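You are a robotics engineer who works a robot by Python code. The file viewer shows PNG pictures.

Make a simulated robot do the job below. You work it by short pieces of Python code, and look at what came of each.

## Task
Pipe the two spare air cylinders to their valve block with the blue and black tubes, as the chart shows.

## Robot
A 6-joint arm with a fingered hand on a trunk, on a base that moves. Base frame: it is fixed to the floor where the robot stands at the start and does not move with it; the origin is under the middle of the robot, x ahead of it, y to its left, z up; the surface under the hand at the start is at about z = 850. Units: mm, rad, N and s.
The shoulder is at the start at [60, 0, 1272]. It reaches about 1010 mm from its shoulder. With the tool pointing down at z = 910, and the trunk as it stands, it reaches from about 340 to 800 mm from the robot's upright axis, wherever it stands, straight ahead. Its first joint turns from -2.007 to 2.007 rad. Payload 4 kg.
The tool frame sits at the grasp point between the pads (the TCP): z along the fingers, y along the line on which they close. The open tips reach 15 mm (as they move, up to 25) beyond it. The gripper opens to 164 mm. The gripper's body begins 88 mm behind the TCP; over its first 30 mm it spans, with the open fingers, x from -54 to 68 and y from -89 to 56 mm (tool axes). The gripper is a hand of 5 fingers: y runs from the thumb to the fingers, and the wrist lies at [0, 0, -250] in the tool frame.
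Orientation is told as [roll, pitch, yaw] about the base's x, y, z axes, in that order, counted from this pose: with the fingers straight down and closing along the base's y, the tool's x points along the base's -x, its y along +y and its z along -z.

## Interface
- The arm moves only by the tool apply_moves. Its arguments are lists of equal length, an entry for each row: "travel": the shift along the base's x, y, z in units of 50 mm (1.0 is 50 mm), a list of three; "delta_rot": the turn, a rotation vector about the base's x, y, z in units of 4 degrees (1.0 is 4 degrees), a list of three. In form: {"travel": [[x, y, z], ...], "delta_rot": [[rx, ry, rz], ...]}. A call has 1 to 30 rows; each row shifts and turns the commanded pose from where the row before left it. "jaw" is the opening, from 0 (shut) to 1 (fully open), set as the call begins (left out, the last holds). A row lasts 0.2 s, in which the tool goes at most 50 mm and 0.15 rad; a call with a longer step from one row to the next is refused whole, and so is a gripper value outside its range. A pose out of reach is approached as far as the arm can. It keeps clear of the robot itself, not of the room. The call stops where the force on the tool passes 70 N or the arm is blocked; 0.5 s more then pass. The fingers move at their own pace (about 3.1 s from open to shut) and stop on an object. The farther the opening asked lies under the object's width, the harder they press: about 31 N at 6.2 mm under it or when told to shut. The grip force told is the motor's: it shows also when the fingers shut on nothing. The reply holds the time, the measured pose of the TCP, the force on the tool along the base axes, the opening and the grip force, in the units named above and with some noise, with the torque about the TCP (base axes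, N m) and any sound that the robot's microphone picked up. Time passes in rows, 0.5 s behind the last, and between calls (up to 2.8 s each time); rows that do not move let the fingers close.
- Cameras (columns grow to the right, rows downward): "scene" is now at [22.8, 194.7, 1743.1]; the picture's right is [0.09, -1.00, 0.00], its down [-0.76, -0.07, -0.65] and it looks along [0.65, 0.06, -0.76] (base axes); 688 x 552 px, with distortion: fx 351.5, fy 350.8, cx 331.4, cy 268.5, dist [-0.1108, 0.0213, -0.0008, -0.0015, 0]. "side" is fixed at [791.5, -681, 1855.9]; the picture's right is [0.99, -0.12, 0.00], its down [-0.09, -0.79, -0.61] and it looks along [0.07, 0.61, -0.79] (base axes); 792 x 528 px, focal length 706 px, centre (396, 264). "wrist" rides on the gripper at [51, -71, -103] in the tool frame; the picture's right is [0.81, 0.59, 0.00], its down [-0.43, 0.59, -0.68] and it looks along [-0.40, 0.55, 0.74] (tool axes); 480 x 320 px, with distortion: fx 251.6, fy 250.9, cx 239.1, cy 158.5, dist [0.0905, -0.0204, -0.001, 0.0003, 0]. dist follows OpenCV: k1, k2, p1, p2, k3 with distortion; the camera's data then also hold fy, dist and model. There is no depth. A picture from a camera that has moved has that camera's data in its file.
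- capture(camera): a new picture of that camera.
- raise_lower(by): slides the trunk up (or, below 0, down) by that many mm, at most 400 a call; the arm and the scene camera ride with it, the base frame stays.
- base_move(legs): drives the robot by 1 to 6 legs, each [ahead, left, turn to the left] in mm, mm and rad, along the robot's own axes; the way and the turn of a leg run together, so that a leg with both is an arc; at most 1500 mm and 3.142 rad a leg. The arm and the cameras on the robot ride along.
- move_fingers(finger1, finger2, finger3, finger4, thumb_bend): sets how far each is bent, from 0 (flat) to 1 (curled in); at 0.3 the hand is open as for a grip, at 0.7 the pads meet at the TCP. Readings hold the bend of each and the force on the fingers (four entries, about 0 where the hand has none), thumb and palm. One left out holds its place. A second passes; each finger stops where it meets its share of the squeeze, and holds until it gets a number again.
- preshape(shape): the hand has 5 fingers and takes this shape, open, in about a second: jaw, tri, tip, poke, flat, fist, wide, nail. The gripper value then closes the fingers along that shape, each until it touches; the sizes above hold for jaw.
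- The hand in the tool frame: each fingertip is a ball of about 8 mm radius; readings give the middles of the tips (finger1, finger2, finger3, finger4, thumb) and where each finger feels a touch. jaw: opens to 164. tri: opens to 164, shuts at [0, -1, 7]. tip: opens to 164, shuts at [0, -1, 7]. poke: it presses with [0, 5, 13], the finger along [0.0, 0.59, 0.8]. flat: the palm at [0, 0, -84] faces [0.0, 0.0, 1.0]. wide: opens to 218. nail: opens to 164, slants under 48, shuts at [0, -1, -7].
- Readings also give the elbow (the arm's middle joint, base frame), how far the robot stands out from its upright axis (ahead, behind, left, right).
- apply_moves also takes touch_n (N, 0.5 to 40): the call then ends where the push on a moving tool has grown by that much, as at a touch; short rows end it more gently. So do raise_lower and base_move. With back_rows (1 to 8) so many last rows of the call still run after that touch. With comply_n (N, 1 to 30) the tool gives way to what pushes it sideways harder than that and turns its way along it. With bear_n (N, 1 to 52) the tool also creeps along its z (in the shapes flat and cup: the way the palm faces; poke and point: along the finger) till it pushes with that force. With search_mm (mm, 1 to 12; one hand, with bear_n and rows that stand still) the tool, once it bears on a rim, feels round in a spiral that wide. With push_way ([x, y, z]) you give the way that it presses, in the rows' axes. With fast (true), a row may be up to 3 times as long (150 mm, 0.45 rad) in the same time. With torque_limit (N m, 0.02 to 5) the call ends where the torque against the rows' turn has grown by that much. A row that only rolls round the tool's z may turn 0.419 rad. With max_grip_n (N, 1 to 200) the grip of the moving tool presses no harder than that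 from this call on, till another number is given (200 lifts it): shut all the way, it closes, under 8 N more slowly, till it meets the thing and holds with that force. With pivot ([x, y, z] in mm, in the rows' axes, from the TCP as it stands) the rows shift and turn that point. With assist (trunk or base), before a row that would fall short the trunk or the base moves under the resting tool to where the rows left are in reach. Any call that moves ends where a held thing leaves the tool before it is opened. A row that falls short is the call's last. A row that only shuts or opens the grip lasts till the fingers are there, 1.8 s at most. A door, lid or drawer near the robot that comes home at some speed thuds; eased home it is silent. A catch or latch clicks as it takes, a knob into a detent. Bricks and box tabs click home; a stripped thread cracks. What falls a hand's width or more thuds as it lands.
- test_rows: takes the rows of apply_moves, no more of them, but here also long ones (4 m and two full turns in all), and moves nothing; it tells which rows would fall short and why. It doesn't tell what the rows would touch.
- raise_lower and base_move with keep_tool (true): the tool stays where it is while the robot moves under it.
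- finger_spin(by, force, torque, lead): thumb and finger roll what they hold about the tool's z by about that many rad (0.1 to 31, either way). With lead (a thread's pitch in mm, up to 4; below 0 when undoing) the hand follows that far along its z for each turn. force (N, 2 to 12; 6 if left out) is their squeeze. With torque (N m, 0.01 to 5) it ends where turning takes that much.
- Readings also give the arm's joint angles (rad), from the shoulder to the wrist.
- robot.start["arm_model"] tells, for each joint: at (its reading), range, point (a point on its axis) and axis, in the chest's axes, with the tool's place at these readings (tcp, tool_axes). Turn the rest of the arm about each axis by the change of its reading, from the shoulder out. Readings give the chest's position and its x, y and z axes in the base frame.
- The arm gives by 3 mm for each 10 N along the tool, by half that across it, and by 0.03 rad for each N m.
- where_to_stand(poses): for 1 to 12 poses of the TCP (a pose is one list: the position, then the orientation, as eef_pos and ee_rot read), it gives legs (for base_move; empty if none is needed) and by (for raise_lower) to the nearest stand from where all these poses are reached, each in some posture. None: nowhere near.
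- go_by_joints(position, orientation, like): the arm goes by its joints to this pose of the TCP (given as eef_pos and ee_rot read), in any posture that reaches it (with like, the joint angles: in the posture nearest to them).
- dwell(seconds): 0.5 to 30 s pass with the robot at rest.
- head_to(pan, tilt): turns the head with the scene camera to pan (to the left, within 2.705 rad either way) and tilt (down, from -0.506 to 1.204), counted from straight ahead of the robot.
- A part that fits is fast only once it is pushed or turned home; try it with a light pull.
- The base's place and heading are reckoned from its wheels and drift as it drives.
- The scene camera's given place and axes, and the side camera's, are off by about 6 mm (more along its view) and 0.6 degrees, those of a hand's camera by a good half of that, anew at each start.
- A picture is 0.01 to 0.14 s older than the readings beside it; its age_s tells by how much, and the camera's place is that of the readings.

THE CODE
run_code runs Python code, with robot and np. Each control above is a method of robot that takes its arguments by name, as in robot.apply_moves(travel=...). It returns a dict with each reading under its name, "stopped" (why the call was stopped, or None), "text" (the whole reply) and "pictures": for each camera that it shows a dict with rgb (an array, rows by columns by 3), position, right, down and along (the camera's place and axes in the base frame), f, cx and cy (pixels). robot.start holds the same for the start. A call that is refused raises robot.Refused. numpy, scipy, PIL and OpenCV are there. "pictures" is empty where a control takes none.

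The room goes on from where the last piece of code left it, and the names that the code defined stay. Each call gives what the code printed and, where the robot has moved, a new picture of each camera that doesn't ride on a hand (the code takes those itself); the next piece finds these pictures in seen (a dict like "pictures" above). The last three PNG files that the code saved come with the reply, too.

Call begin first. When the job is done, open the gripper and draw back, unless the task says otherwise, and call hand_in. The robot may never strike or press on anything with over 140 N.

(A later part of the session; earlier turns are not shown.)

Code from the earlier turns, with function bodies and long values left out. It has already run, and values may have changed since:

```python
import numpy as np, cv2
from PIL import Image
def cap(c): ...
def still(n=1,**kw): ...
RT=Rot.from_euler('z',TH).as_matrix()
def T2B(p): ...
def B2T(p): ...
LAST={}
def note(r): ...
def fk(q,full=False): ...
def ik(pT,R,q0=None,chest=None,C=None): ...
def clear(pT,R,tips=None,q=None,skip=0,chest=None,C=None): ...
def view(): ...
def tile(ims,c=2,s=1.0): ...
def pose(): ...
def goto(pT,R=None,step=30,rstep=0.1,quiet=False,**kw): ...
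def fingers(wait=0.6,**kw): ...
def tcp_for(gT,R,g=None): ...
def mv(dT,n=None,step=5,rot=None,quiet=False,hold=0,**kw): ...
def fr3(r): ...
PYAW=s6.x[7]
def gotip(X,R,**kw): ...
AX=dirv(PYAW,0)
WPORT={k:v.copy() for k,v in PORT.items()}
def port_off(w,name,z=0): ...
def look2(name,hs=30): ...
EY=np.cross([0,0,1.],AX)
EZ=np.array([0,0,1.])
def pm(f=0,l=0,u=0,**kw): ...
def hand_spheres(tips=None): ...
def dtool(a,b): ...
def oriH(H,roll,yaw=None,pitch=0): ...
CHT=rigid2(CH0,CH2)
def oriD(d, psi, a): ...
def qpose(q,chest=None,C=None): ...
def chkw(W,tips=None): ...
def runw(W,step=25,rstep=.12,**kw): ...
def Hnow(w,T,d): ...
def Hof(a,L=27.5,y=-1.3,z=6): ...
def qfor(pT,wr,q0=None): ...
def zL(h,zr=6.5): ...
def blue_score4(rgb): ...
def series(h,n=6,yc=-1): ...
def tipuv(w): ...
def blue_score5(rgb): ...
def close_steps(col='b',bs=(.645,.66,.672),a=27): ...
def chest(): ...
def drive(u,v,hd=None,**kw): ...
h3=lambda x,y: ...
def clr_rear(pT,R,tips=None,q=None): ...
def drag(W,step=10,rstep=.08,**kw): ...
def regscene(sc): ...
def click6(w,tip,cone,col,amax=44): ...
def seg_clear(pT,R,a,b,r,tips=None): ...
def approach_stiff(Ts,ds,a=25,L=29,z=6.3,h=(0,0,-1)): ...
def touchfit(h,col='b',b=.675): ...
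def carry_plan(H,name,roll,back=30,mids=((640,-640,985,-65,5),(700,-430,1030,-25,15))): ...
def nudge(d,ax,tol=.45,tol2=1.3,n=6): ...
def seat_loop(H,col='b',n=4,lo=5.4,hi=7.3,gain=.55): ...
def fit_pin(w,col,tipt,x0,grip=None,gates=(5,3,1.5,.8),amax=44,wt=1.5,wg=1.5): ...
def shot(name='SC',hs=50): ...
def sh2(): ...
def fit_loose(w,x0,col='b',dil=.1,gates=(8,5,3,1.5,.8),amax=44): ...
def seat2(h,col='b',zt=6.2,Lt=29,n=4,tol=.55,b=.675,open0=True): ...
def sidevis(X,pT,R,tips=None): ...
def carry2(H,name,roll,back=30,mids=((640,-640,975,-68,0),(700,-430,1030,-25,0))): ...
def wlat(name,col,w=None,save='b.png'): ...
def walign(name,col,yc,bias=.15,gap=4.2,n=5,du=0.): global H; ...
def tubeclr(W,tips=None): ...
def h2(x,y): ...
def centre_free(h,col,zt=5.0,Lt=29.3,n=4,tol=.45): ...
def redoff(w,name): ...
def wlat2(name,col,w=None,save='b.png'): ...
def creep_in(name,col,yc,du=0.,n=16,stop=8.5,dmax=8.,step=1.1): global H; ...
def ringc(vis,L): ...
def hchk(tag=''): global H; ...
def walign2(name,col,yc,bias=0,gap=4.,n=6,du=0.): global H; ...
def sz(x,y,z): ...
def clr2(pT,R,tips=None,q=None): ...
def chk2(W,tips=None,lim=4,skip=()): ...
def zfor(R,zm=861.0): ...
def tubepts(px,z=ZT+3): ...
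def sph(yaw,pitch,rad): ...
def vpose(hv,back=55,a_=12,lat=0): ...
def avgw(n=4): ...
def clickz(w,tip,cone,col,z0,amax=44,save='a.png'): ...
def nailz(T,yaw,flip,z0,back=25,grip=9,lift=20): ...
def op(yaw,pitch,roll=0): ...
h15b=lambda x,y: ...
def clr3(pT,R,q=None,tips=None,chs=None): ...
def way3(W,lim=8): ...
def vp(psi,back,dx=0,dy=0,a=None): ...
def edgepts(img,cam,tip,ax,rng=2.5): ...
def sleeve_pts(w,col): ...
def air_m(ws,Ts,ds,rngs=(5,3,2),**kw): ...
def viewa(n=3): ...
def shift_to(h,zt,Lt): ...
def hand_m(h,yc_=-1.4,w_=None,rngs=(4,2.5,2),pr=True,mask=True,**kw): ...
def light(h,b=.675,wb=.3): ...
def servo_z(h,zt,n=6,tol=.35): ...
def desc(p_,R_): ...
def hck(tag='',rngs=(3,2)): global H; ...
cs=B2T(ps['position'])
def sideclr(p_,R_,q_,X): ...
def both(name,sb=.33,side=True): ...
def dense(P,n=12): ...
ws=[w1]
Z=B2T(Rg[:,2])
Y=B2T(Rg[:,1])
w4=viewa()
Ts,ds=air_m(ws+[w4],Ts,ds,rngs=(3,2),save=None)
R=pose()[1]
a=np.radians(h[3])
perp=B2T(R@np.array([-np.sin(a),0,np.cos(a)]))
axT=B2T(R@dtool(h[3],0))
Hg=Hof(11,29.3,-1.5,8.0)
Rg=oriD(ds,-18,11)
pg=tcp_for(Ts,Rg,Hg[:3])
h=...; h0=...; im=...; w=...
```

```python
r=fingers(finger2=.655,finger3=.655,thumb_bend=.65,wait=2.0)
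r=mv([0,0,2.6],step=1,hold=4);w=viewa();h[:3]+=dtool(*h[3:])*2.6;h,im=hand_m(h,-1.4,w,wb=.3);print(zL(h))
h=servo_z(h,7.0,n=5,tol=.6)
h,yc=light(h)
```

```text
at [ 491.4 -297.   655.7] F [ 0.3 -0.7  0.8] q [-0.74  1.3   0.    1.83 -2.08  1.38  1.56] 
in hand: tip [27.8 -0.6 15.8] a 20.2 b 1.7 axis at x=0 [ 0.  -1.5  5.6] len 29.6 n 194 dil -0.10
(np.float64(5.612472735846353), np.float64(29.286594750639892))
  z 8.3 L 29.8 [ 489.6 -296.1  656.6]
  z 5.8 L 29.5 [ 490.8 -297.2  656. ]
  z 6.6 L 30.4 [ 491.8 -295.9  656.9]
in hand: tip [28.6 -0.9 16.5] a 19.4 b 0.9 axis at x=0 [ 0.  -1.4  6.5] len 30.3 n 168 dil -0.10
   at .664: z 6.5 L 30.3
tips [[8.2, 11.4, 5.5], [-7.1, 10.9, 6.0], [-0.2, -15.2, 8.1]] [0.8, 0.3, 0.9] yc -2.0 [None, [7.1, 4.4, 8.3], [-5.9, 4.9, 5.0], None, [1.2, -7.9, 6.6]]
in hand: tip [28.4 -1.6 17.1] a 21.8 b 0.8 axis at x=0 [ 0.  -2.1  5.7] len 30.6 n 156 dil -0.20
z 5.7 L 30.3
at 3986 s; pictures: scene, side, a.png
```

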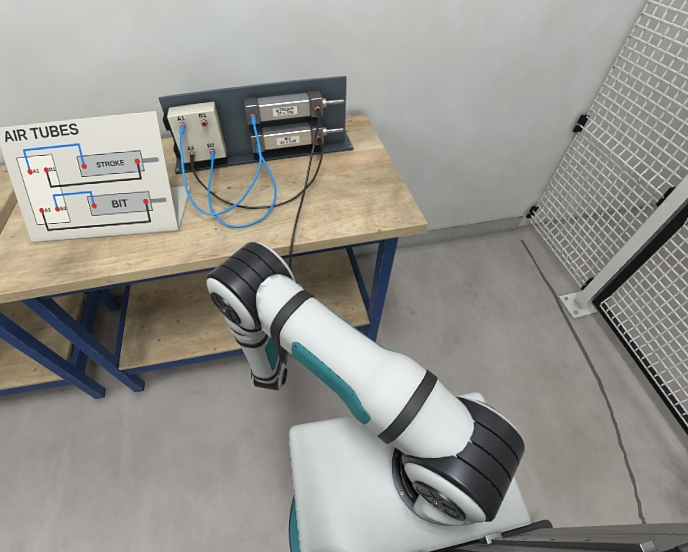

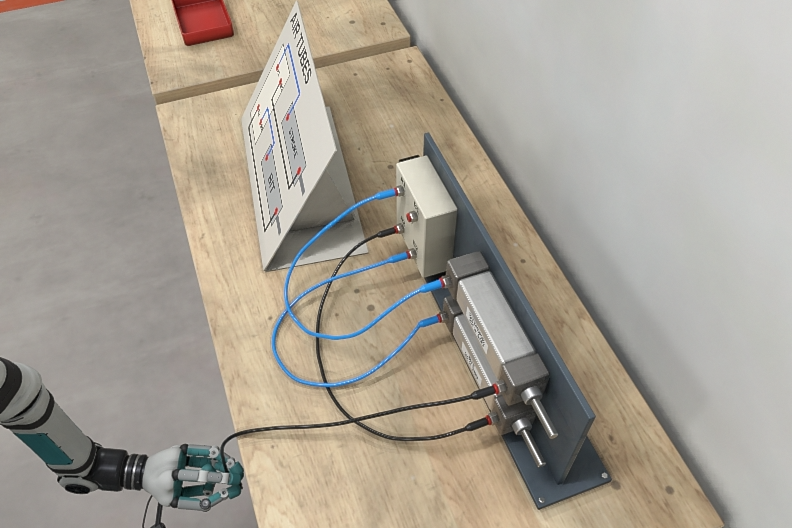

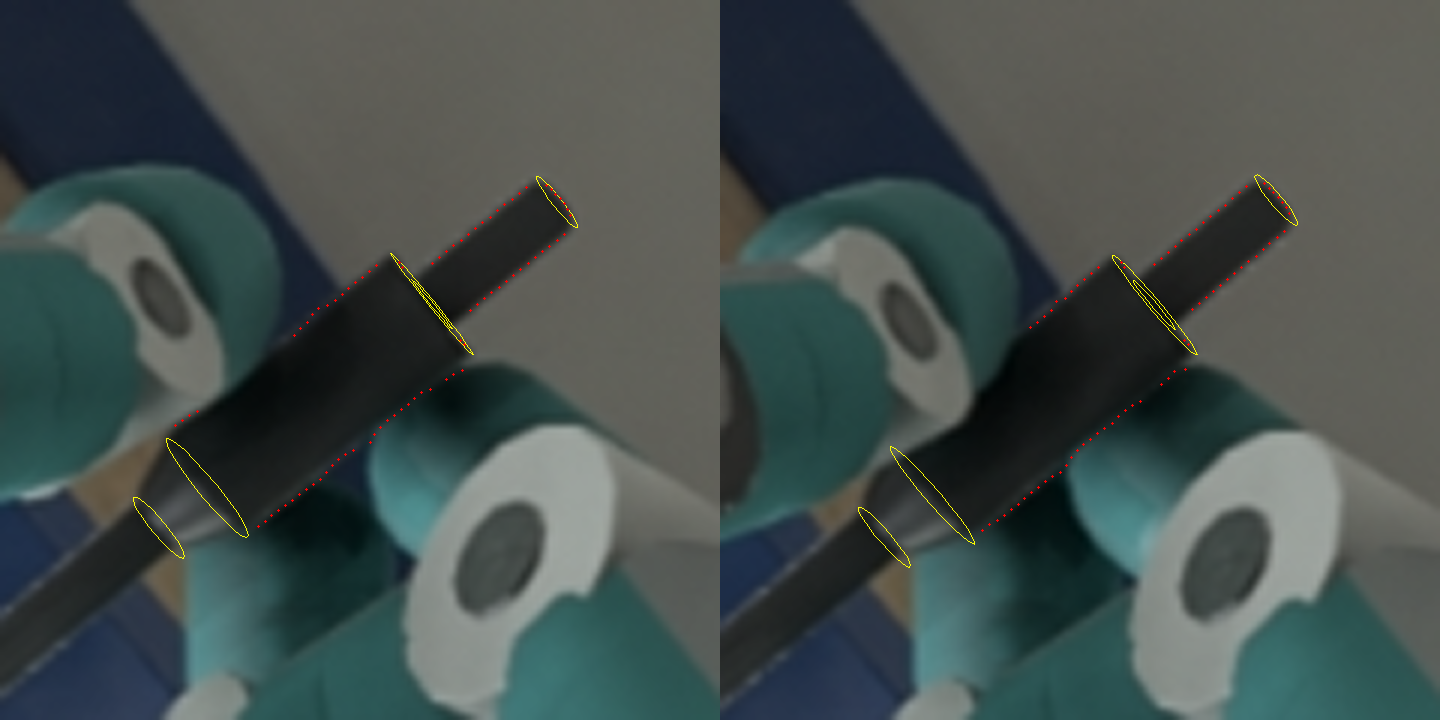

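```python
H=h.copy()
r=fingers(finger2=.78,finger3=.83,thumb_bend=.78,wait=2.0);fr3(r)
T_=[note(robot.dwell(seconds=.5))['fingertips'] for i in range(4)];t=np.mean(T_,0);yc=(t[1,1]+t[2,1])/4+t[4,1]/2;print('yc',yc,t[[1,2,4]].round(1))
ims=[hck('0',rngs=(4,2.5,2))]
for i in range(2):
    r=note(robot.dwell(seconds=4));ims.append(hck(i+1))
tile(ims,3).save('a.png')
```

```text
open 45.3 grip 16.2 tips [[7.0, 11.2, 5.5], [-6.6, 10.4, 5.1], [-0.1, -9.9, 6.6]] ff [0.0, 8.6, 8.2, 0.0, 14.2, 0.1] F [0.8 0.5 0.4] ['touch: [-, [6.1, 6.3, 7.3], [-5.5, 5.4, 3.9], -, [-0.1, -5.8, 6.0]]']
yc 0.4500000000000002 [[ 7.  11.2  5.5]
 [-6.6 10.4  5.1]
 [-0.1 -9.9  6.6]]
0 a 23.4 b 0.8 z 6.7 L 30.1 [8.6, 8.3, 0.1, 14.3] [0.1 0.2 0.5]
1 a 23.2 b 0.7 z 6.7 L 30.1 [8.7, 8.4, 0.0, 14.3] [ 0.1 -0.3  0.3]
2 a 23.5 b 0.8 z 6.7 L 30.1 [8.7, 8.3, 0.0, 14.3] [ 0.3 -0.1  0.1]
at 4000 s; pictures: scene, side, a.png
```

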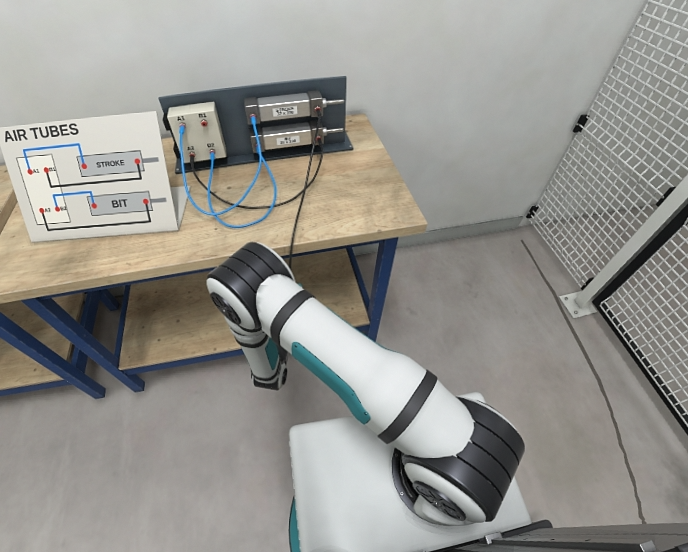

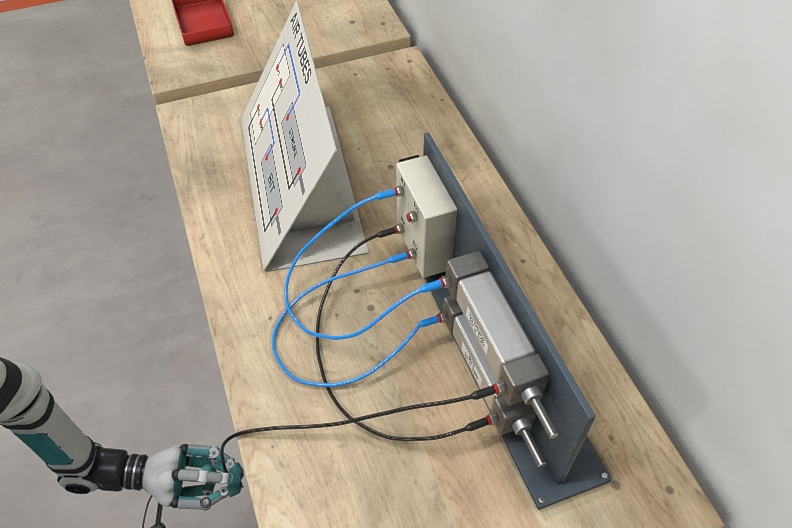

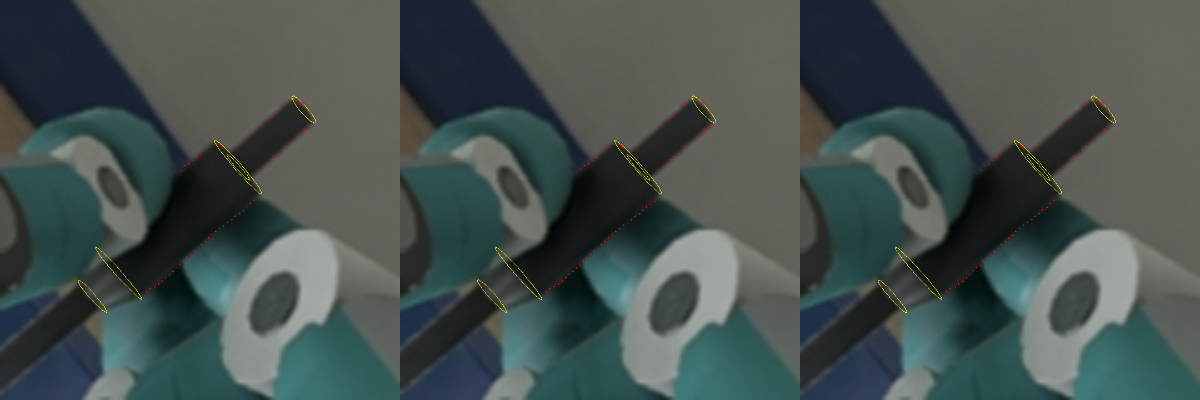

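```python
q=np.array(LAST['joint angles']);print(desc(*qpose(q)))
Q=[qfor([478,-295,685],(-2.0,1.2,1.55))]
for p_,wr in [([462,-290,730],(-1.8,1.0,1.5)),([455,-285,785],(-1.45,.85,1.5)),([458,-285,840],(-1.0,.8,1.5)),([470,-295,900],(-.5,.8,1.55)),([490,-320,970],(-.2,.8,1.7)),([505,-350,1040],(0,.75,1.8))]: Q.append(qfor(p_,wr,Q[-1]))
for q_ in Q: print(q_.round(2),desc(*qpose(q_)),clr3(*qpose(q_),q_))
W=[qpose(q_) for q_ in Q];ims=[]
for i in range(3):
    if not way3(W[i:i+1]): break
    r=runw(W[i:i+1],step=10,rstep=.05);ims.append(hck(i))
    if r['stopped'] or not 4.3<zL(H)[0]<9: break
tile(ims,3).save('a.png')
```

```text
p [ 491. -297.  658.] d az -13 el -77 | z az -18 el -11
[-0.75  1.12  0.    1.95 -2.    1.2   1.55] p [ 478. -295.  685.] d az 18 el -85 | z az -20 el -19 {'top': 73, 'frame': 50}
[-0.77  0.89  0.    2.04 -1.8   1.    1.5 ] p [ 462. -290.  730.] d az 95 el -79 | z az -25 el -29 {'top': 54, 'frame': 65}
[-0.75  0.68  0.    2.05 -1.45  0.85  1.5 ] p [ 455. -285.  785.] d az 83 el -61 | z az -33 el -40 {'top': 38, 'frame': 68}
[-0.67  0.52  0.    1.98 -1.    0.8   1.5 ] p [ 458. -285.  840.] d az 65 el -41 | z az -40 el -52 {'top': 30, 'frame': 70}
[-0.52  0.38  0.    1.89 -0.5   0.8   1.55] p [ 470. -295.  900.] d az 41 el -22 | z az -39 el -68 {'top': 51, 'frame': 99}
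[-0.37  0.24  0.    1.87 -0.2   0.8   1.7 ] p [ 490. -320.  970.] d az 18 el -9 | z az -9 el -74 {'top': 107, 'frame': 153}
[-0.25  0.09  0.    1.89  0.    0.75  1.8 ] p [ 505. -350. 1040.] d az 2 el -1 | z az 15 el -67 {'top': 166, 'frame': 213}
way {'top': 73, 'frame': 44} tube 1 ikerr 0.0 margin 0.08 min|q5| 1.20 [-0.75  1.12  0.    1.95 -2.    1.2   1.55]
at [ 476.6 -295.2  685.1] F [-0.5 -0.2  0.5] err [-1.4 -0.2  0.1] rot 0.25deg q [-0.75  1.11  0.    1.96 -2.    1.2   1.56] 
0 a 24.8 b 1.1 z 6.8 L 30.3 [8.7, 8.4, 0.0, 14.2] [-0.1 -0.1 -0.3]
way {'top': 54, 'frame': 55} tube 9 ikerr 0.0 margin 0.27 min|q5| 1.00 [-0.77  0.89  0.    2.04 -1.8   1.    1.5 ]
at [ 460.3 -288.2  728.8] F [-0.3 -0.1 -1. ] err [-1.7  1.8 -1.2] rot 0.46deg q [-0.77  0.89  0.    2.05 -1.81  1.01  1.52] 
1 a 24.9 b 1.2 z 6.8 L 30.2 [8.8, 8.2, 0.0, 14.2] [ 0.  -0.2 -0.1]
way {'top': 38, 'frame': 67} tube 21 ikerr 0.0 margin 0.45 min|q5| 0.85 [-0.75  0.68  0.    2.05 -1.45  0.85  1.5 ]
at [ 456.3 -286.4  786.6] F [-0.2 -0.5 -1.1] err [ 1.3 -1.4  1.6] rot 0.45deg q [-0.74  0.67  0.    2.05 -1.44  0.84  1.49] 
2 a 23.7 b 1.5 z 7.5 L 30.0 [9.0, 8.3, 0.1, 14.1] [-0.   0.3 -0.3]
at 4006 s; pictures: scene, side, a.png
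```

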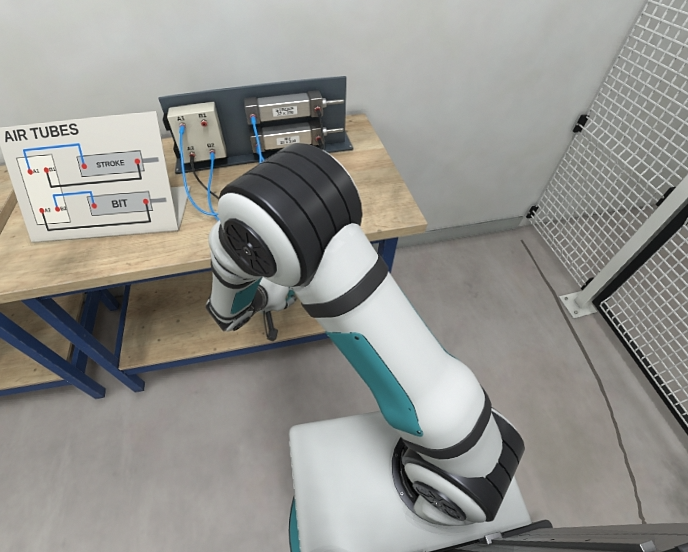

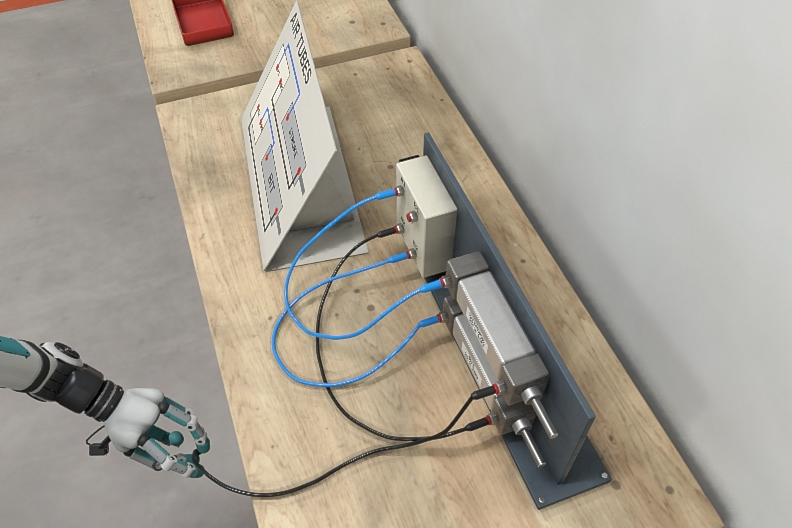

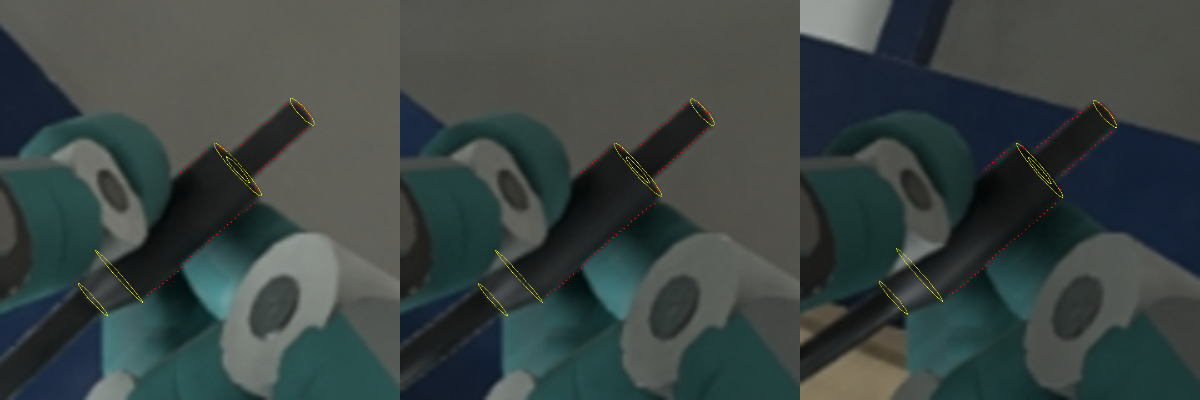

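```python
ims=[]
for i in range(3,7):
    if not way3(W[i:i+1]): break
    r=runw(W[i:i+1],step=10,rstep=.05);ims.append(hck(i))
    if r['stopped'] or not 4.3<zL(H)[0]<9: break
tile(ims,4,.9).save('a.png');fr3(LAST)
```

```text
way {'top': 30, 'frame': 66} tube 29 ikerr 0.0 margin 0.54 min|q5| 0.80 [-0.67  0.52  0.    1.98 -1.    0.8   1.5 ]
at [ 458.9 -283.3  841.7] F [ 0.  -0.3 -0.4] err [0.9 1.7 1.7] rot 0.15deg q [-0.67  0.51  0.    1.98 -1.    0.8   1.5 ] 
3 a 21.7 b 0.8 z 7.5 L 30.0 [9.2, 8.3, 0.0, 14.2] [-0.1  0.2 -0.5]
way {'top': 29, 'frame': 76} tube 40 ikerr 0.0 margin 0.61 min|q5| 0.80 [-0.52  0.38  0.    1.89 -0.5   0.8   1.55]
at [ 470.3 -297.8  899.9] F [-0.9 -0.2 -0.4] err [ 0.3 -2.8 -0.1] rot 0.09deg q [-0.52  0.37  0.    1.9  -0.5   0.79  1.55] 
4 a 23.6 b 0.7 z 7.1 L 30.0 [9.1, 8.3, 0.0, 14.3] [ 0.7 -0.  -0.4]
way {'top': 63, 'frame': 111} tube 45 ikerr 0.0 margin 0.56 min|q5| 0.79 [-0.37  0.24  0.    1.87 -0.2   0.8   1.7 ]
at [ 489.4 -318.6  970.2] F [0.1 0.1 0. ] err [-0.6  1.4  0.2] rot 0.19deg q [-0.37  0.24  0.    1.87 -0.2   0.8   1.7 ] 
5 a 22.8 b 0.4 z 7.2 L 30.0 [9.1, 8.5, 0.1, 14.2] [ 0.2  0.2 -0.4]
way {'top': 123, 'frame': 169} tube 86 ikerr 0.0 margin 0.41 min|q5| 0.75 [-0.24  0.1   0.    1.89  0.    0.75  1.8 ]
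at [ 506.5 -351.3 1038.3] F [-0.2 -0.2 -1. ] err [ 1.5 -1.3 -1.7] rot 0.18deg q [-0.24  0.09  0.    1.9   0.    0.74  1.8 ] 
6 a 22.3 b 0.2 z 7.1 L 30.0 [9.4, 8.5, 0.0, 14.2] [ 0.2 -0.3  0.2]
open 45.4 grip 16.7 tips [[7.0, 11.2, 5.5], [-6.6, 10.4, 5.1], [-0.1, -9.9, 6.6]] ff [0.0, 9.4, 8.5, 0.0, 14.2, 0.1] F [-0.8 -0.5  0.4] ['touch: [-, [5.0, 6.0, 7.3], [-4.9, 5.6, 3.5], -, [0.0, -6.2, 5.9]]']
at 4021 s; pictures: scene, side, a.png
```

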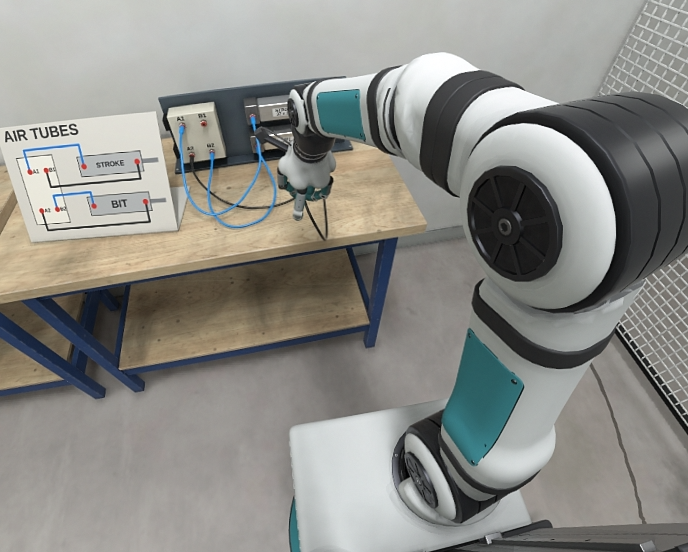

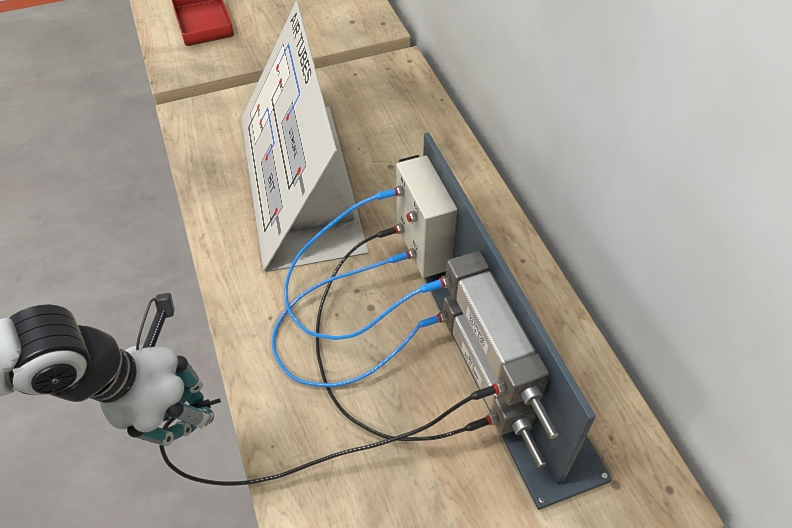

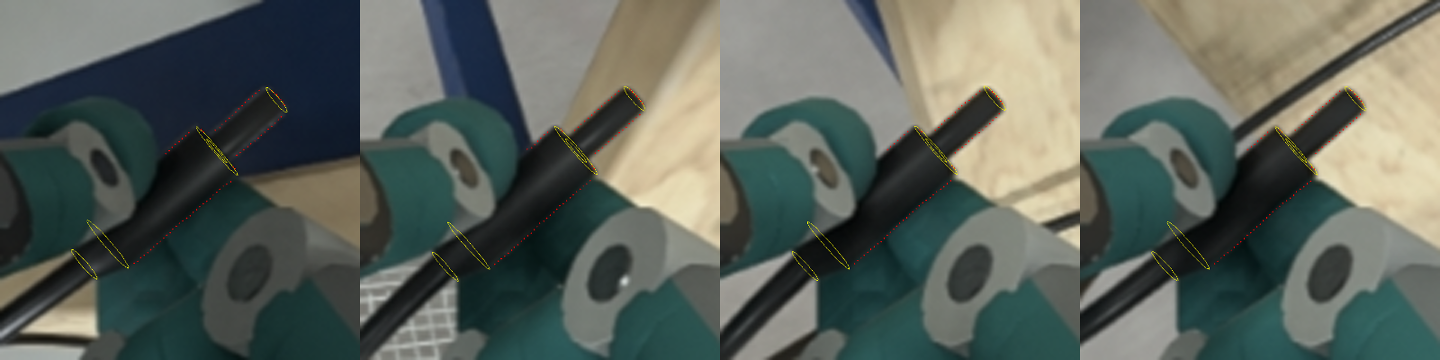

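```python
OFF=np.array([-22.,8.,0.]);PORT={k:WPORT[k]+OFF for k in WPORT};SK=[PORT['B1']]
C=np.array(LAST['chest axes']).T
def sideclr2(p_,R_,q_,X,ch):
    S=hand_spheres(None);P=np.array(p_)+S[:,:3]@(RT.T@R_).T;rad=S[:,3]
    pts=fk(q_,True)[2];el=B2T(C@pts[3]+ch);wr=B2T(C@pts[5]+ch)
    P2=np.array([el+(wr-el)*s for s in np.linspace(0,1,9)]);e=(cs-X)/np.linalg.norm(cs-X)
    f=lambda P:np.linalg.norm(np.cross(P-X,e),axis=1)+1e3*((P-X)@e<0)
    return round((f(P)-rad).min()),round((f(P2)-65).min())
for cu,cv in [(130,-275),(130,-200),(130,-330)]:
  ch=T2B(np.array([cu,cv,1048.]))
  for roll in (0,10,20,30):
    R_=oriH(H,roll);o=[]
    for dd in (-6,24):
        X=PORT['B1']+AX*dd;p_=tcp_for(X,R_,H[:3]);q_,e=ik(p_,R_,[-.2,.3,0,1.7,.3,.6,1.5],ch,C);o.append((q_.round(2),clear(p_,R_,None,q_,chest=ch,C=C),sideclr2(p_,R_,q_,X,ch)))
    print((cu,cv),roll,o[0][0],o[0][1],o[0][2],'| in:',o[1][1])
print(CHT)
```

```text
(130, -275) 0 [-0.28  0.41  0.    1.5  -0.12  0.85  1.88] {'table': 141, 'panel': 30, 'fit': 38, 'chart': 27, 'wall': 335} (-2, 107) | in: {'table': 141, 'panel': 0, 'fit': 16, 'chart': 28, 'wall': 305}
(130, -275) 10 [-0.21  0.39  0.    1.54  0.13  0.8   1.71] {'table': 144, 'panel': 30, 'fit': 40, 'chart': 43, 'wall': 335} (-2, 74) | in: {'table': 144, 'panel': 0, 'fit': 20, 'chart': 44, 'wall': 305}
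(130, -275) 20 [-0.14  0.38  0.    1.58  0.4   0.78  1.51] {'table': 148, 'panel': 30, 'fit': 42, 'chart': 51, 'wall': 335} (2, 42) | in: {'table': 148, 'panel': 0, 'fit': 25, 'chart': 62, 'wall': 305}
(130, -275) 30 [-0.07  0.39  0.    1.61  0.68  0.8   1.31] {'table': 151, 'panel': 30, 'fit': 45, 'chart': 59, 'wall': 335} (-7, 14) | in: {'table': 151, 'panel': 0, 'fit': 29, 'chart': 69, 'wall': 305}
(130, -200) 0 [-0.15  0.37  0.    1.57 -0.06  0.82  1.71] {'table': 141, 'panel': 30, 'fit': 38, 'chart': 27, 'wall': 335} (-2, 107) | in: {'table': 141, 'panel': 0, 'fit': 16, 'chart': 28, 'wall': 305}
(130, -200) 10 [-0.07  0.36  0.    1.58  0.2   0.81  1.53] {'table': 144, 'panel': 30, 'fit': 40, 'chart': 43, 'wall': 335} (-2, 74) | in: {'table': 144, 'panel': 0, 'fit': 20, 'chart': 44, 'wall': 305}
(130, -200) 20 [-0.    0.37  0.    1.6   0.46  0.83  1.35] {'table': 148, 'panel': 30, 'fit': 42, 'chart': 51, 'wall': 335} (2, 42) | in: {'table': 148, 'panel': 0, 'fit': 25, 'chart': 62, 'wall': 305}
(130, -200) 30 [0.07 0.39 0.   1.61 0.7  0.88 1.18] {'table': 151, 'panel': 30, 'fit': 45, 'chart': 59, 'wall': 335} (-7, 14) | in: {'table': 151, 'panel': 0, 'fit': 29, 'chart': 69, 'wall': 305}
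(130, -330) 0 [-0.37  0.47  0.    1.42 -0.16  0.89  1.98] {'table': 141, 'panel': 30, 'fit': 38, 'chart': 27, 'wall': 335} (-2, 107) | in: {'table': 141, 'panel': 0, 'fit': 16, 'chart': 28, 'wall': 305}
(130, -330) 10 [-0.3   0.43  0.    1.48  0.08  0.81  1.83] {'table': 144, 'panel': 30, 'fit': 40, 'chart': 43, 'wall': 335} (-2, 74) | in: {'table': 144, 'panel': 0, 'fit': 20, 'chart': 44, 'wall': 305}
(130, -330) 20 [-0.23  0.41  0.    1.53  0.35  0.76  1.63] {'table': 148, 'panel': 30, 'fit': 42, 'chart': 51, 'wall': 335} (2, 42) | in: {'table': 148, 'panel': 0, 'fit': 25, 'chart': 62, 'wall': 305}
(130, -330) 30 [-0.17  0.41  0.    1.58  0.64  0.75  1.42] {'table': 151, 'panel': 30, 'fit': 45, 'chart': 59, 'wall': 335} (-7, 14) | in: {'table': 151, 'panel': 0, 'fit': 29, 'chart': 69, 'wall': 305}
(np.float64(-0.08104176715700921), array([ 2.05, 68.43]), array([789.47, 117.59]))
at 4021 s; pictures: none, as the robot has not moved
```

```python
R1=oriH(H,15);ims=[]
W=[(np.array([500,-365,1050.]),R1)]
if way3(W):
    r=runw(W,step=10,rstep=.05);ims.append(hck('roll'))
    r=drive(30,-420,touch_n=8);ims.append(hck('d1'));print(pose()[0])
    if not r['stopped'] and 4.3<zL(H)[0]<9:
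        r=drive(130,-300,touch_n=8);ims.append(hck('d2'));print(pose()[0])
tile(ims,3).save('a.png')
```

```text
way {'top': 168, 'frame': 215} tube 131 ikerr 0.0 margin 0.38 min|q5| 0.74 [-0.13  0.06  0.    1.92  0.3   0.76  1.54]
at [ 498.7 -364.1 1049.5] F [-0.9 -1.5  0.2] err [-1.3  0.9 -0.5] rot 0.26deg q [-0.13  0.05  0.    1.93  0.3   0.76  1.54] 
roll a 22.6 b 0.4 z 7.2 L 30.0 [9.3, 8.5, 0.0, 14.2] [ 0.5 -0.  -0.2]
chest [  24. -419. 1049.] hd 0.8 
d1 a 23.0 b 0.3 z 7.1 L 30.0 [9.4, 8.4, 0.0, 14.2] [0.2 0.3 0. ]
[ 616.56 -290.47 1051.  ]
chest [ 129. -299. 1049.] hd 1.1 
d2 a 23.1 b 0.3 z 7.1 L 30.0 [9.4, 8.4, 0.1, 14.2] [ 0.1  0.  -0.4]
[ 718.17 -168.04 1050.45]
at 4032 s; pictures: scene, side, a.png
```

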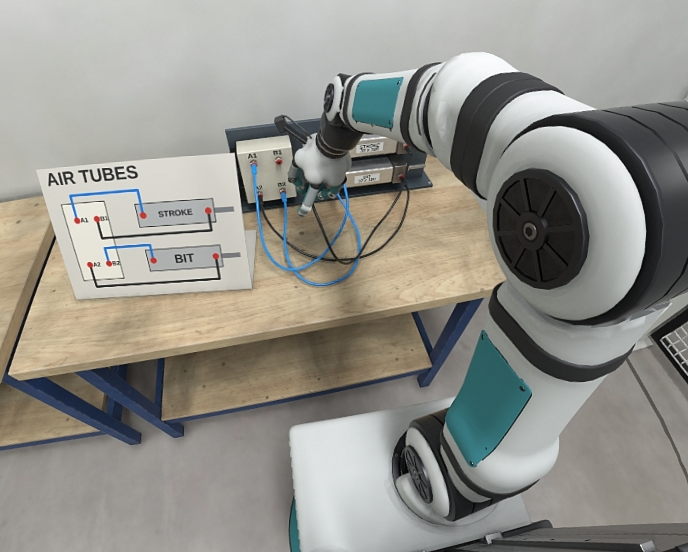

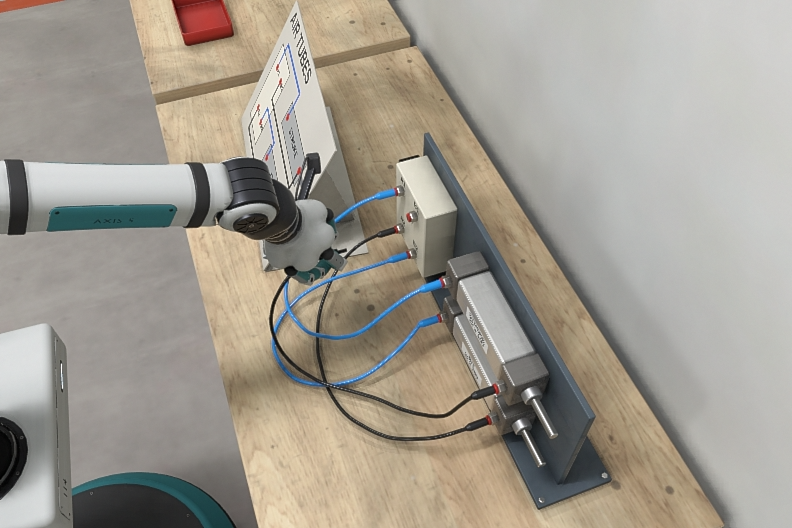

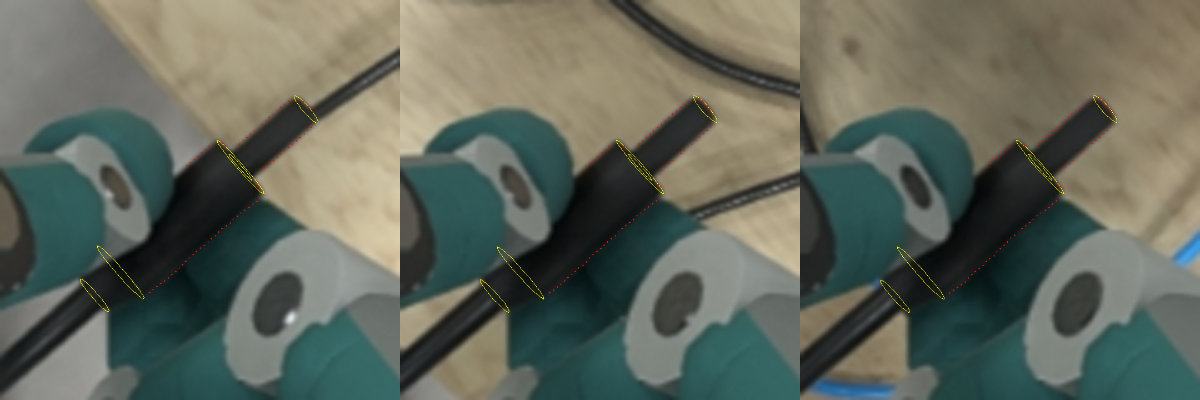

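```python
o=regscene(cap('scene'))
if 'B1' in o and np.linalg.norm(o['B1']-OFF)<18: OFF=o['B1']+np.array([3,0,0]);PORT={k:WPORT[k]+OFF for k in WPORT};SK=[PORT['B1']]
R2=oriH(H,10)
W=[(tcp_for(PORT['B1']-AX*80+EZ*15-EY*15,R2,H[:3]),R2),(tcp_for(PORT['B1']-AX*48,R2,H[:3]),R2)]
if chkw(W):
    r=runw(W,step=9,rstep=.04,touch_n=5);im=hck()
    w=view();Image.fromarray(cv2.resize(w['rgb'],None,fx=2,fy=2)).save('a.png');o1=redoff(w,'B1');o2,uv=port_off(w,'B1');print(o2.round(1),uv)
```

```text
B1 [-26.6   9.5   0. ] 1.3
way {'table': 144, 'panel': 72, 'fit': 78, 'chart': 36, 'wall': 379} ikerr 0.0 margin 0.40 min|q5| 0.73 qend [-0.26  0.29  0.    1.69  0.1   0.73  1.78]
at [ 788.4 -111.3 1024.8] F [-0.3 -0.4  0. ] err [ 0.7 -0.8 -0.8] rot 0.16deg q [-0.26  0.28  0.    1.69  0.1   0.73  1.78] 
 a 23.5 b 0.4 z 7.1 L 30.0 [9.3, 8.4, 0.1, 14.1] [-0.  -0.  -0.1]
B1 redoff [-27.5   5.9   0. ] px 12.1 [357.   52.3 366. ]
[-29.3   5.9   0. ] [350.95  57.57]
at 4037 s; pictures: scene, side, a.png
```

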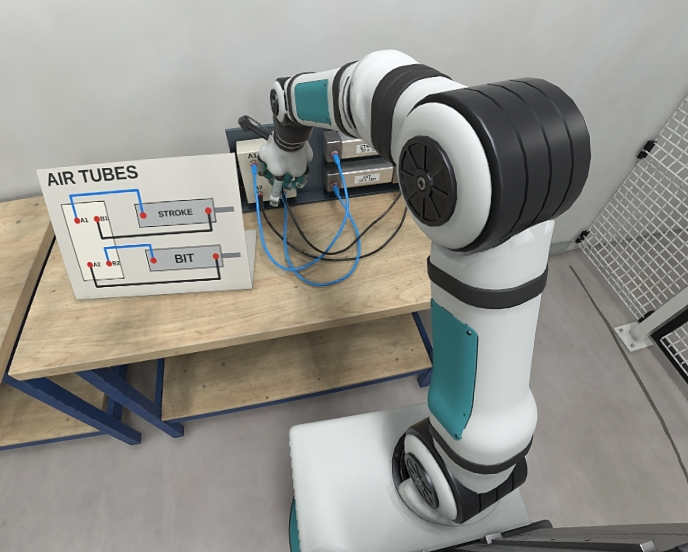

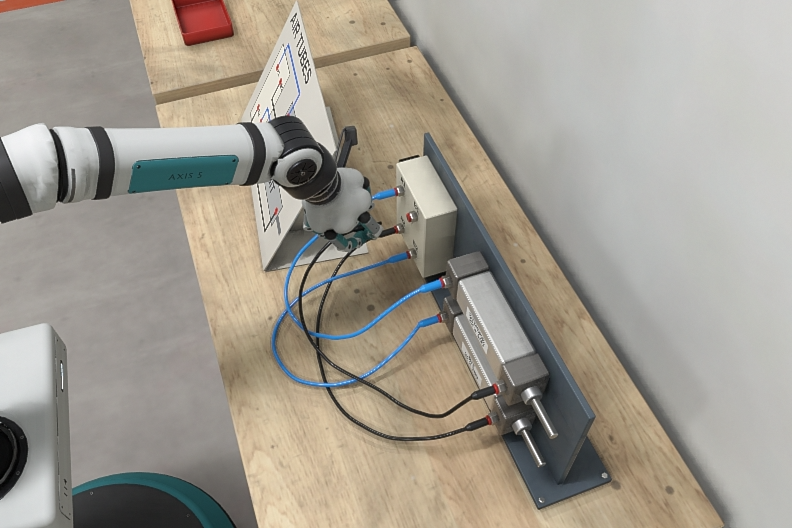

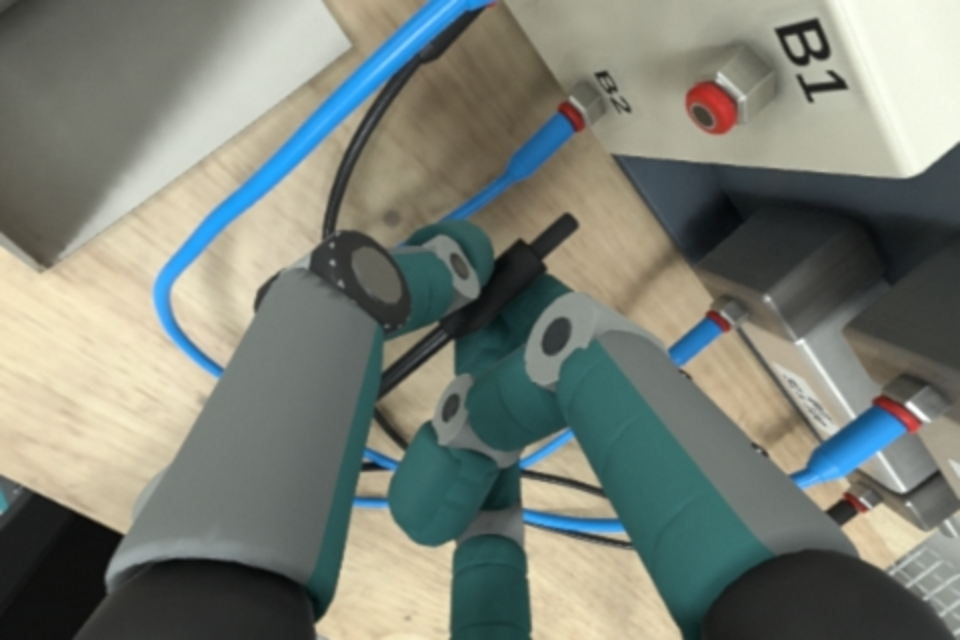

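```python
OFF=(o1+o2)/2;PORT={k:WPORT[k]+OFF for k in WPORT};SK=[PORT['B1']]
ch=np.array(LAST['chest position']);C=np.array(LAST['chest axes']).T
for roll in (5,10,15,20):
  for pitch,yaw in ((0,0),(3,-3),(8,0),(8,-8)):
    R_=oriH(H,roll,pitch=pitch,yaw=PYAW+yaw);X=PORT['B1']-AX*6;p_=tcp_for(X,R_,H[:3]);q_,e=ik(p_,R_);print(roll,pitch,yaw,q_[5].round(2),clear(p_,R_,None,q_)['chart'],sideclr2(p_,R_,q_,X,ch),sideclr2(p_,R_,q_,X-AX*6,ch))
R3=oriH(H,15,pitch=8,yaw=PYAW-6)
W=[(tcp_for(PORT['B1']-AX*22,R3,H[:3]),R3)]
if chkw(W):
    r=runw(W,step=6,rstep=.04);w=view();o1=redoff(w,'B1');OFF=o1-[.5,0,0];PORT={k:WPORT[k]+OFF for k in WPORT};SK=[PORT['B1']]
    r=gotip(PORT['B1']-AX*9,R3,step=3);still(3);im=hck();w,s=look2('B1');lu,gw,e,lat,J,im=both('B1',sb=0);Image.fromarray(im).resize((960,600)).save('b.png')
```

```text
5 0 0 0.79 34 (-3, 92) (-8, 90)
5 3 -3 0.72 30 (2, 102) (-3, 99)
5 8 0 0.58 23 (4, 103) (-1, 100)
5 8 -8 0.61 23 (10, 119) (4, 116)
10 0 0 0.76 43 (-1, 76) (-4, 74)
10 3 -3 0.68 39 (3, 87) (-1, 84)
10 8 0 0.54 34 (6, 89) (1, 86)
10 8 -8 0.55 32 (11, 107) (5, 103)
15 0 0 0.74 47 (2, 60) (-2, 58)
15 3 -3 0.65 45 (6, 73) (2, 69)
15 8 0 0.53 45 (9, 75) (5, 72)
15 8 -8 0.5 41 (13, 94) (8, 91)
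20 0 0 0.73 51 (4, 45) (0, 42)
20 3 -3 0.63 48 (10, 59) (6, 55)
20 8 0 0.53 50 (13, 62) (9, 59)
20 8 -8 0.46 45 (14, 83) (10, 79)
way {'table': 135, 'panel': 51, 'fit': 52, 'chart': 36, 'wall': 362} ikerr 0.0 margin 0.58 min|q5| 0.49 qend [-0.26  0.26  0.    1.79  0.12  0.49  1.85]
at [ 808.4 -108.4 1022. ] F [ 0.3 -0.3 -0.2] err [0.2 1.8 1.2] rot 0.21deg q [-0.26  0.26  0.    1.79  0.13  0.48  1.84] 
B1 redoff [-26.6   7.7   0. ] px 4.9 [316.2  73.  290. ]
at [ 822.8 -109.6 1020.4] F [ 0.4 -0.3 -0.6] err [ 0.3 -1.8 -0.4] rot 0.24deg q [-0.25  0.3   0.    1.74  0.13  0.5   1.84] 
 a 24.7 b 0.6 z 7.0 L 30.1 [9.4, 8.4, 0.1, 14.2] [ 0.2 -0.1 -0.3]
wrist lat -0.76 gap 9.2 side [ 8.25 -0.21 -0.33 37.  ] l,u [ 0.64 -0.45] model [-8.94 -1.69 -0.99]
at 4042 s; pictures: scene, side, a.png, b.png
```

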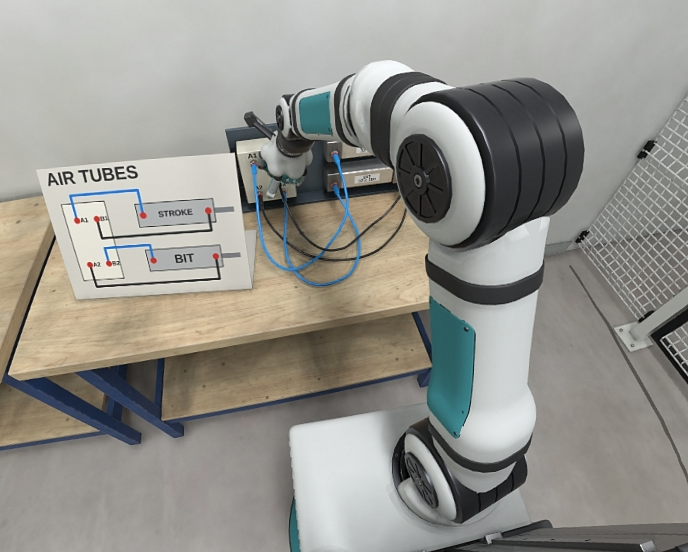

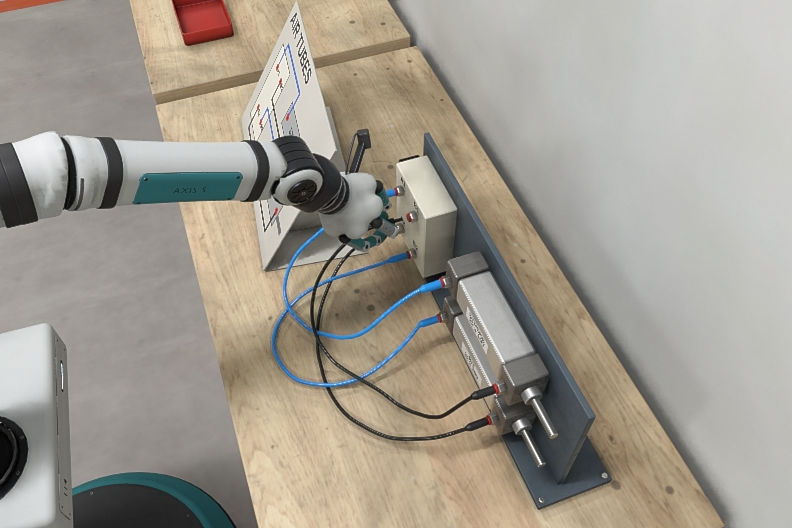

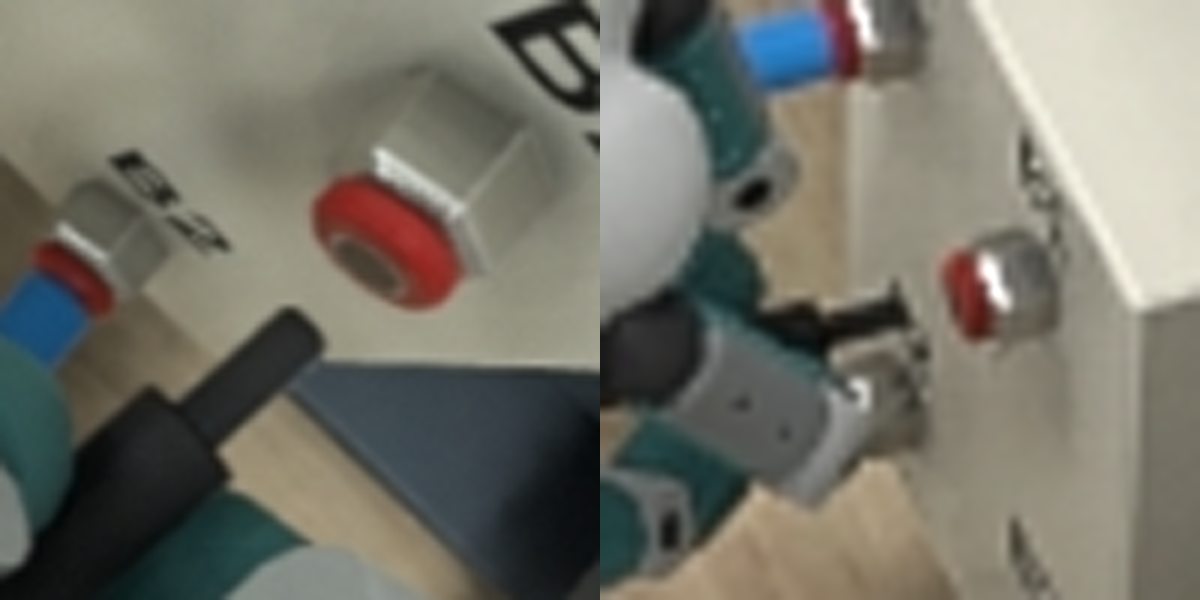

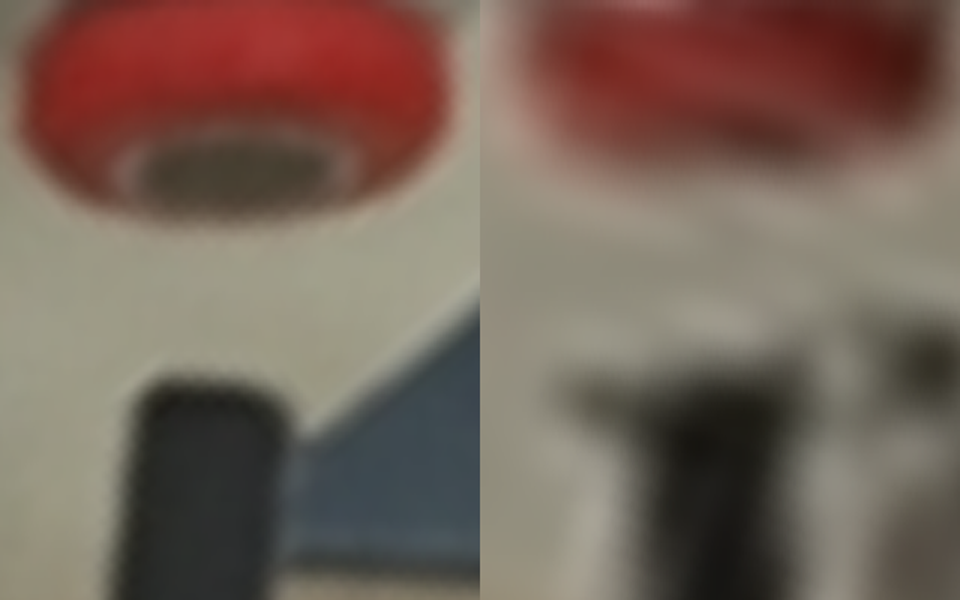

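```python
OFF=OFF+np.array([0,-2.4,-.8]);PORT={k:WPORT[k]+OFF for k in WPORT};SK=[PORT['B1']]
R5=oriH(H,18,pitch=2,yaw=PYAW-2)
W=[(tcp_for(PORT['B1']-AX*7,R5,H[:3]),R5)]
if chkw(W):
    r=runw(W,step=2,rstep=.03);still(3);im=hck();ims=[]
    for i in range(7):
        lu,gw,e,lat,J,im=both('B1',sb=.5);ims.append(im)
        if lu is None or abs(lu).max()>4: break
        if np.hypot(*lu)<.45 and gw<3.6: break
        pm(np.clip(gw-3,0,2)*(np.hypot(*lu)<2),-lu[0]*.7,-lu[1]*.6,hold=3,quiet=True,step=1)
    tile(ims[-2:],2).save('a.png');im=hck()
```

```text
way {'table': 136, 'panel': 33, 'fit': 41, 'chart': 44, 'wall': 343} ikerr 0.0 margin 0.62 min|q5| 0.53 qend [-0.2   0.34  0.    1.66  0.32  0.63  1.62]
at [ 824.6 -111.5 1023.3] F [ 0.4 -0.9 -0.4] err [-0.   1.3  0. ] rot 0.70deg q [-0.2   0.33  0.    1.67  0.3   0.63  1.66] 
 a 24.4 b 0.8 z 7.0 L 30.0 [9.6, 8.5, 0.0, 14.2] [-0.2  0.2 -0.3]
wrist lat 0.30 gap 8.0 side [ 7.    0.21 -0.45 37.  ] l,u [-0.14  0.62] model [-7.22  0.72  0.01]
wrist lat 0.86 gap 5.8 side [ 4.5   1.8   2.23 37.  ] l,u [-1.1 -0.7] model [-5.39  0.52 -1.63]
wrist lat 0.79 gap 3.3 side [ 1.5   0.37  1.29 37.  ] l,u [-0.57  0.88] model [-3.4   0.68  0.63]
wrist lat 0.35 gap 2.5 side [ 1.5   1.13 -0.17 37.  ] l,u [-0.48 -0.41] model [-2.78  0.47 -1.2 ]
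wrist lat 0.28 gap 2.6 side [ 1.5   1.17  0.18 37.  ] l,u [-0.44 -0.52] model [-2.78  0.47 -1.2 ]
wrist lat -0.59 gap 2.3 side [ 1.5  -0.19  0.79 37.  ] l,u [0.69 0.24] model [-1.47  2.29  0.16]
wrist lat -0.08 gap 3.7 side [ 1.5   0.37  0.74 37.  ] l,u [0.1  0.08] model [-2.48  1.72  0.48]
 a 18.8 b -3.1 z 6.6 L 30.9 [9.4, 8.4, 0.0, 14.1] [ 0.1 -0.5 -0.4]
at 4056 s; pictures: scene, side, a.png
```

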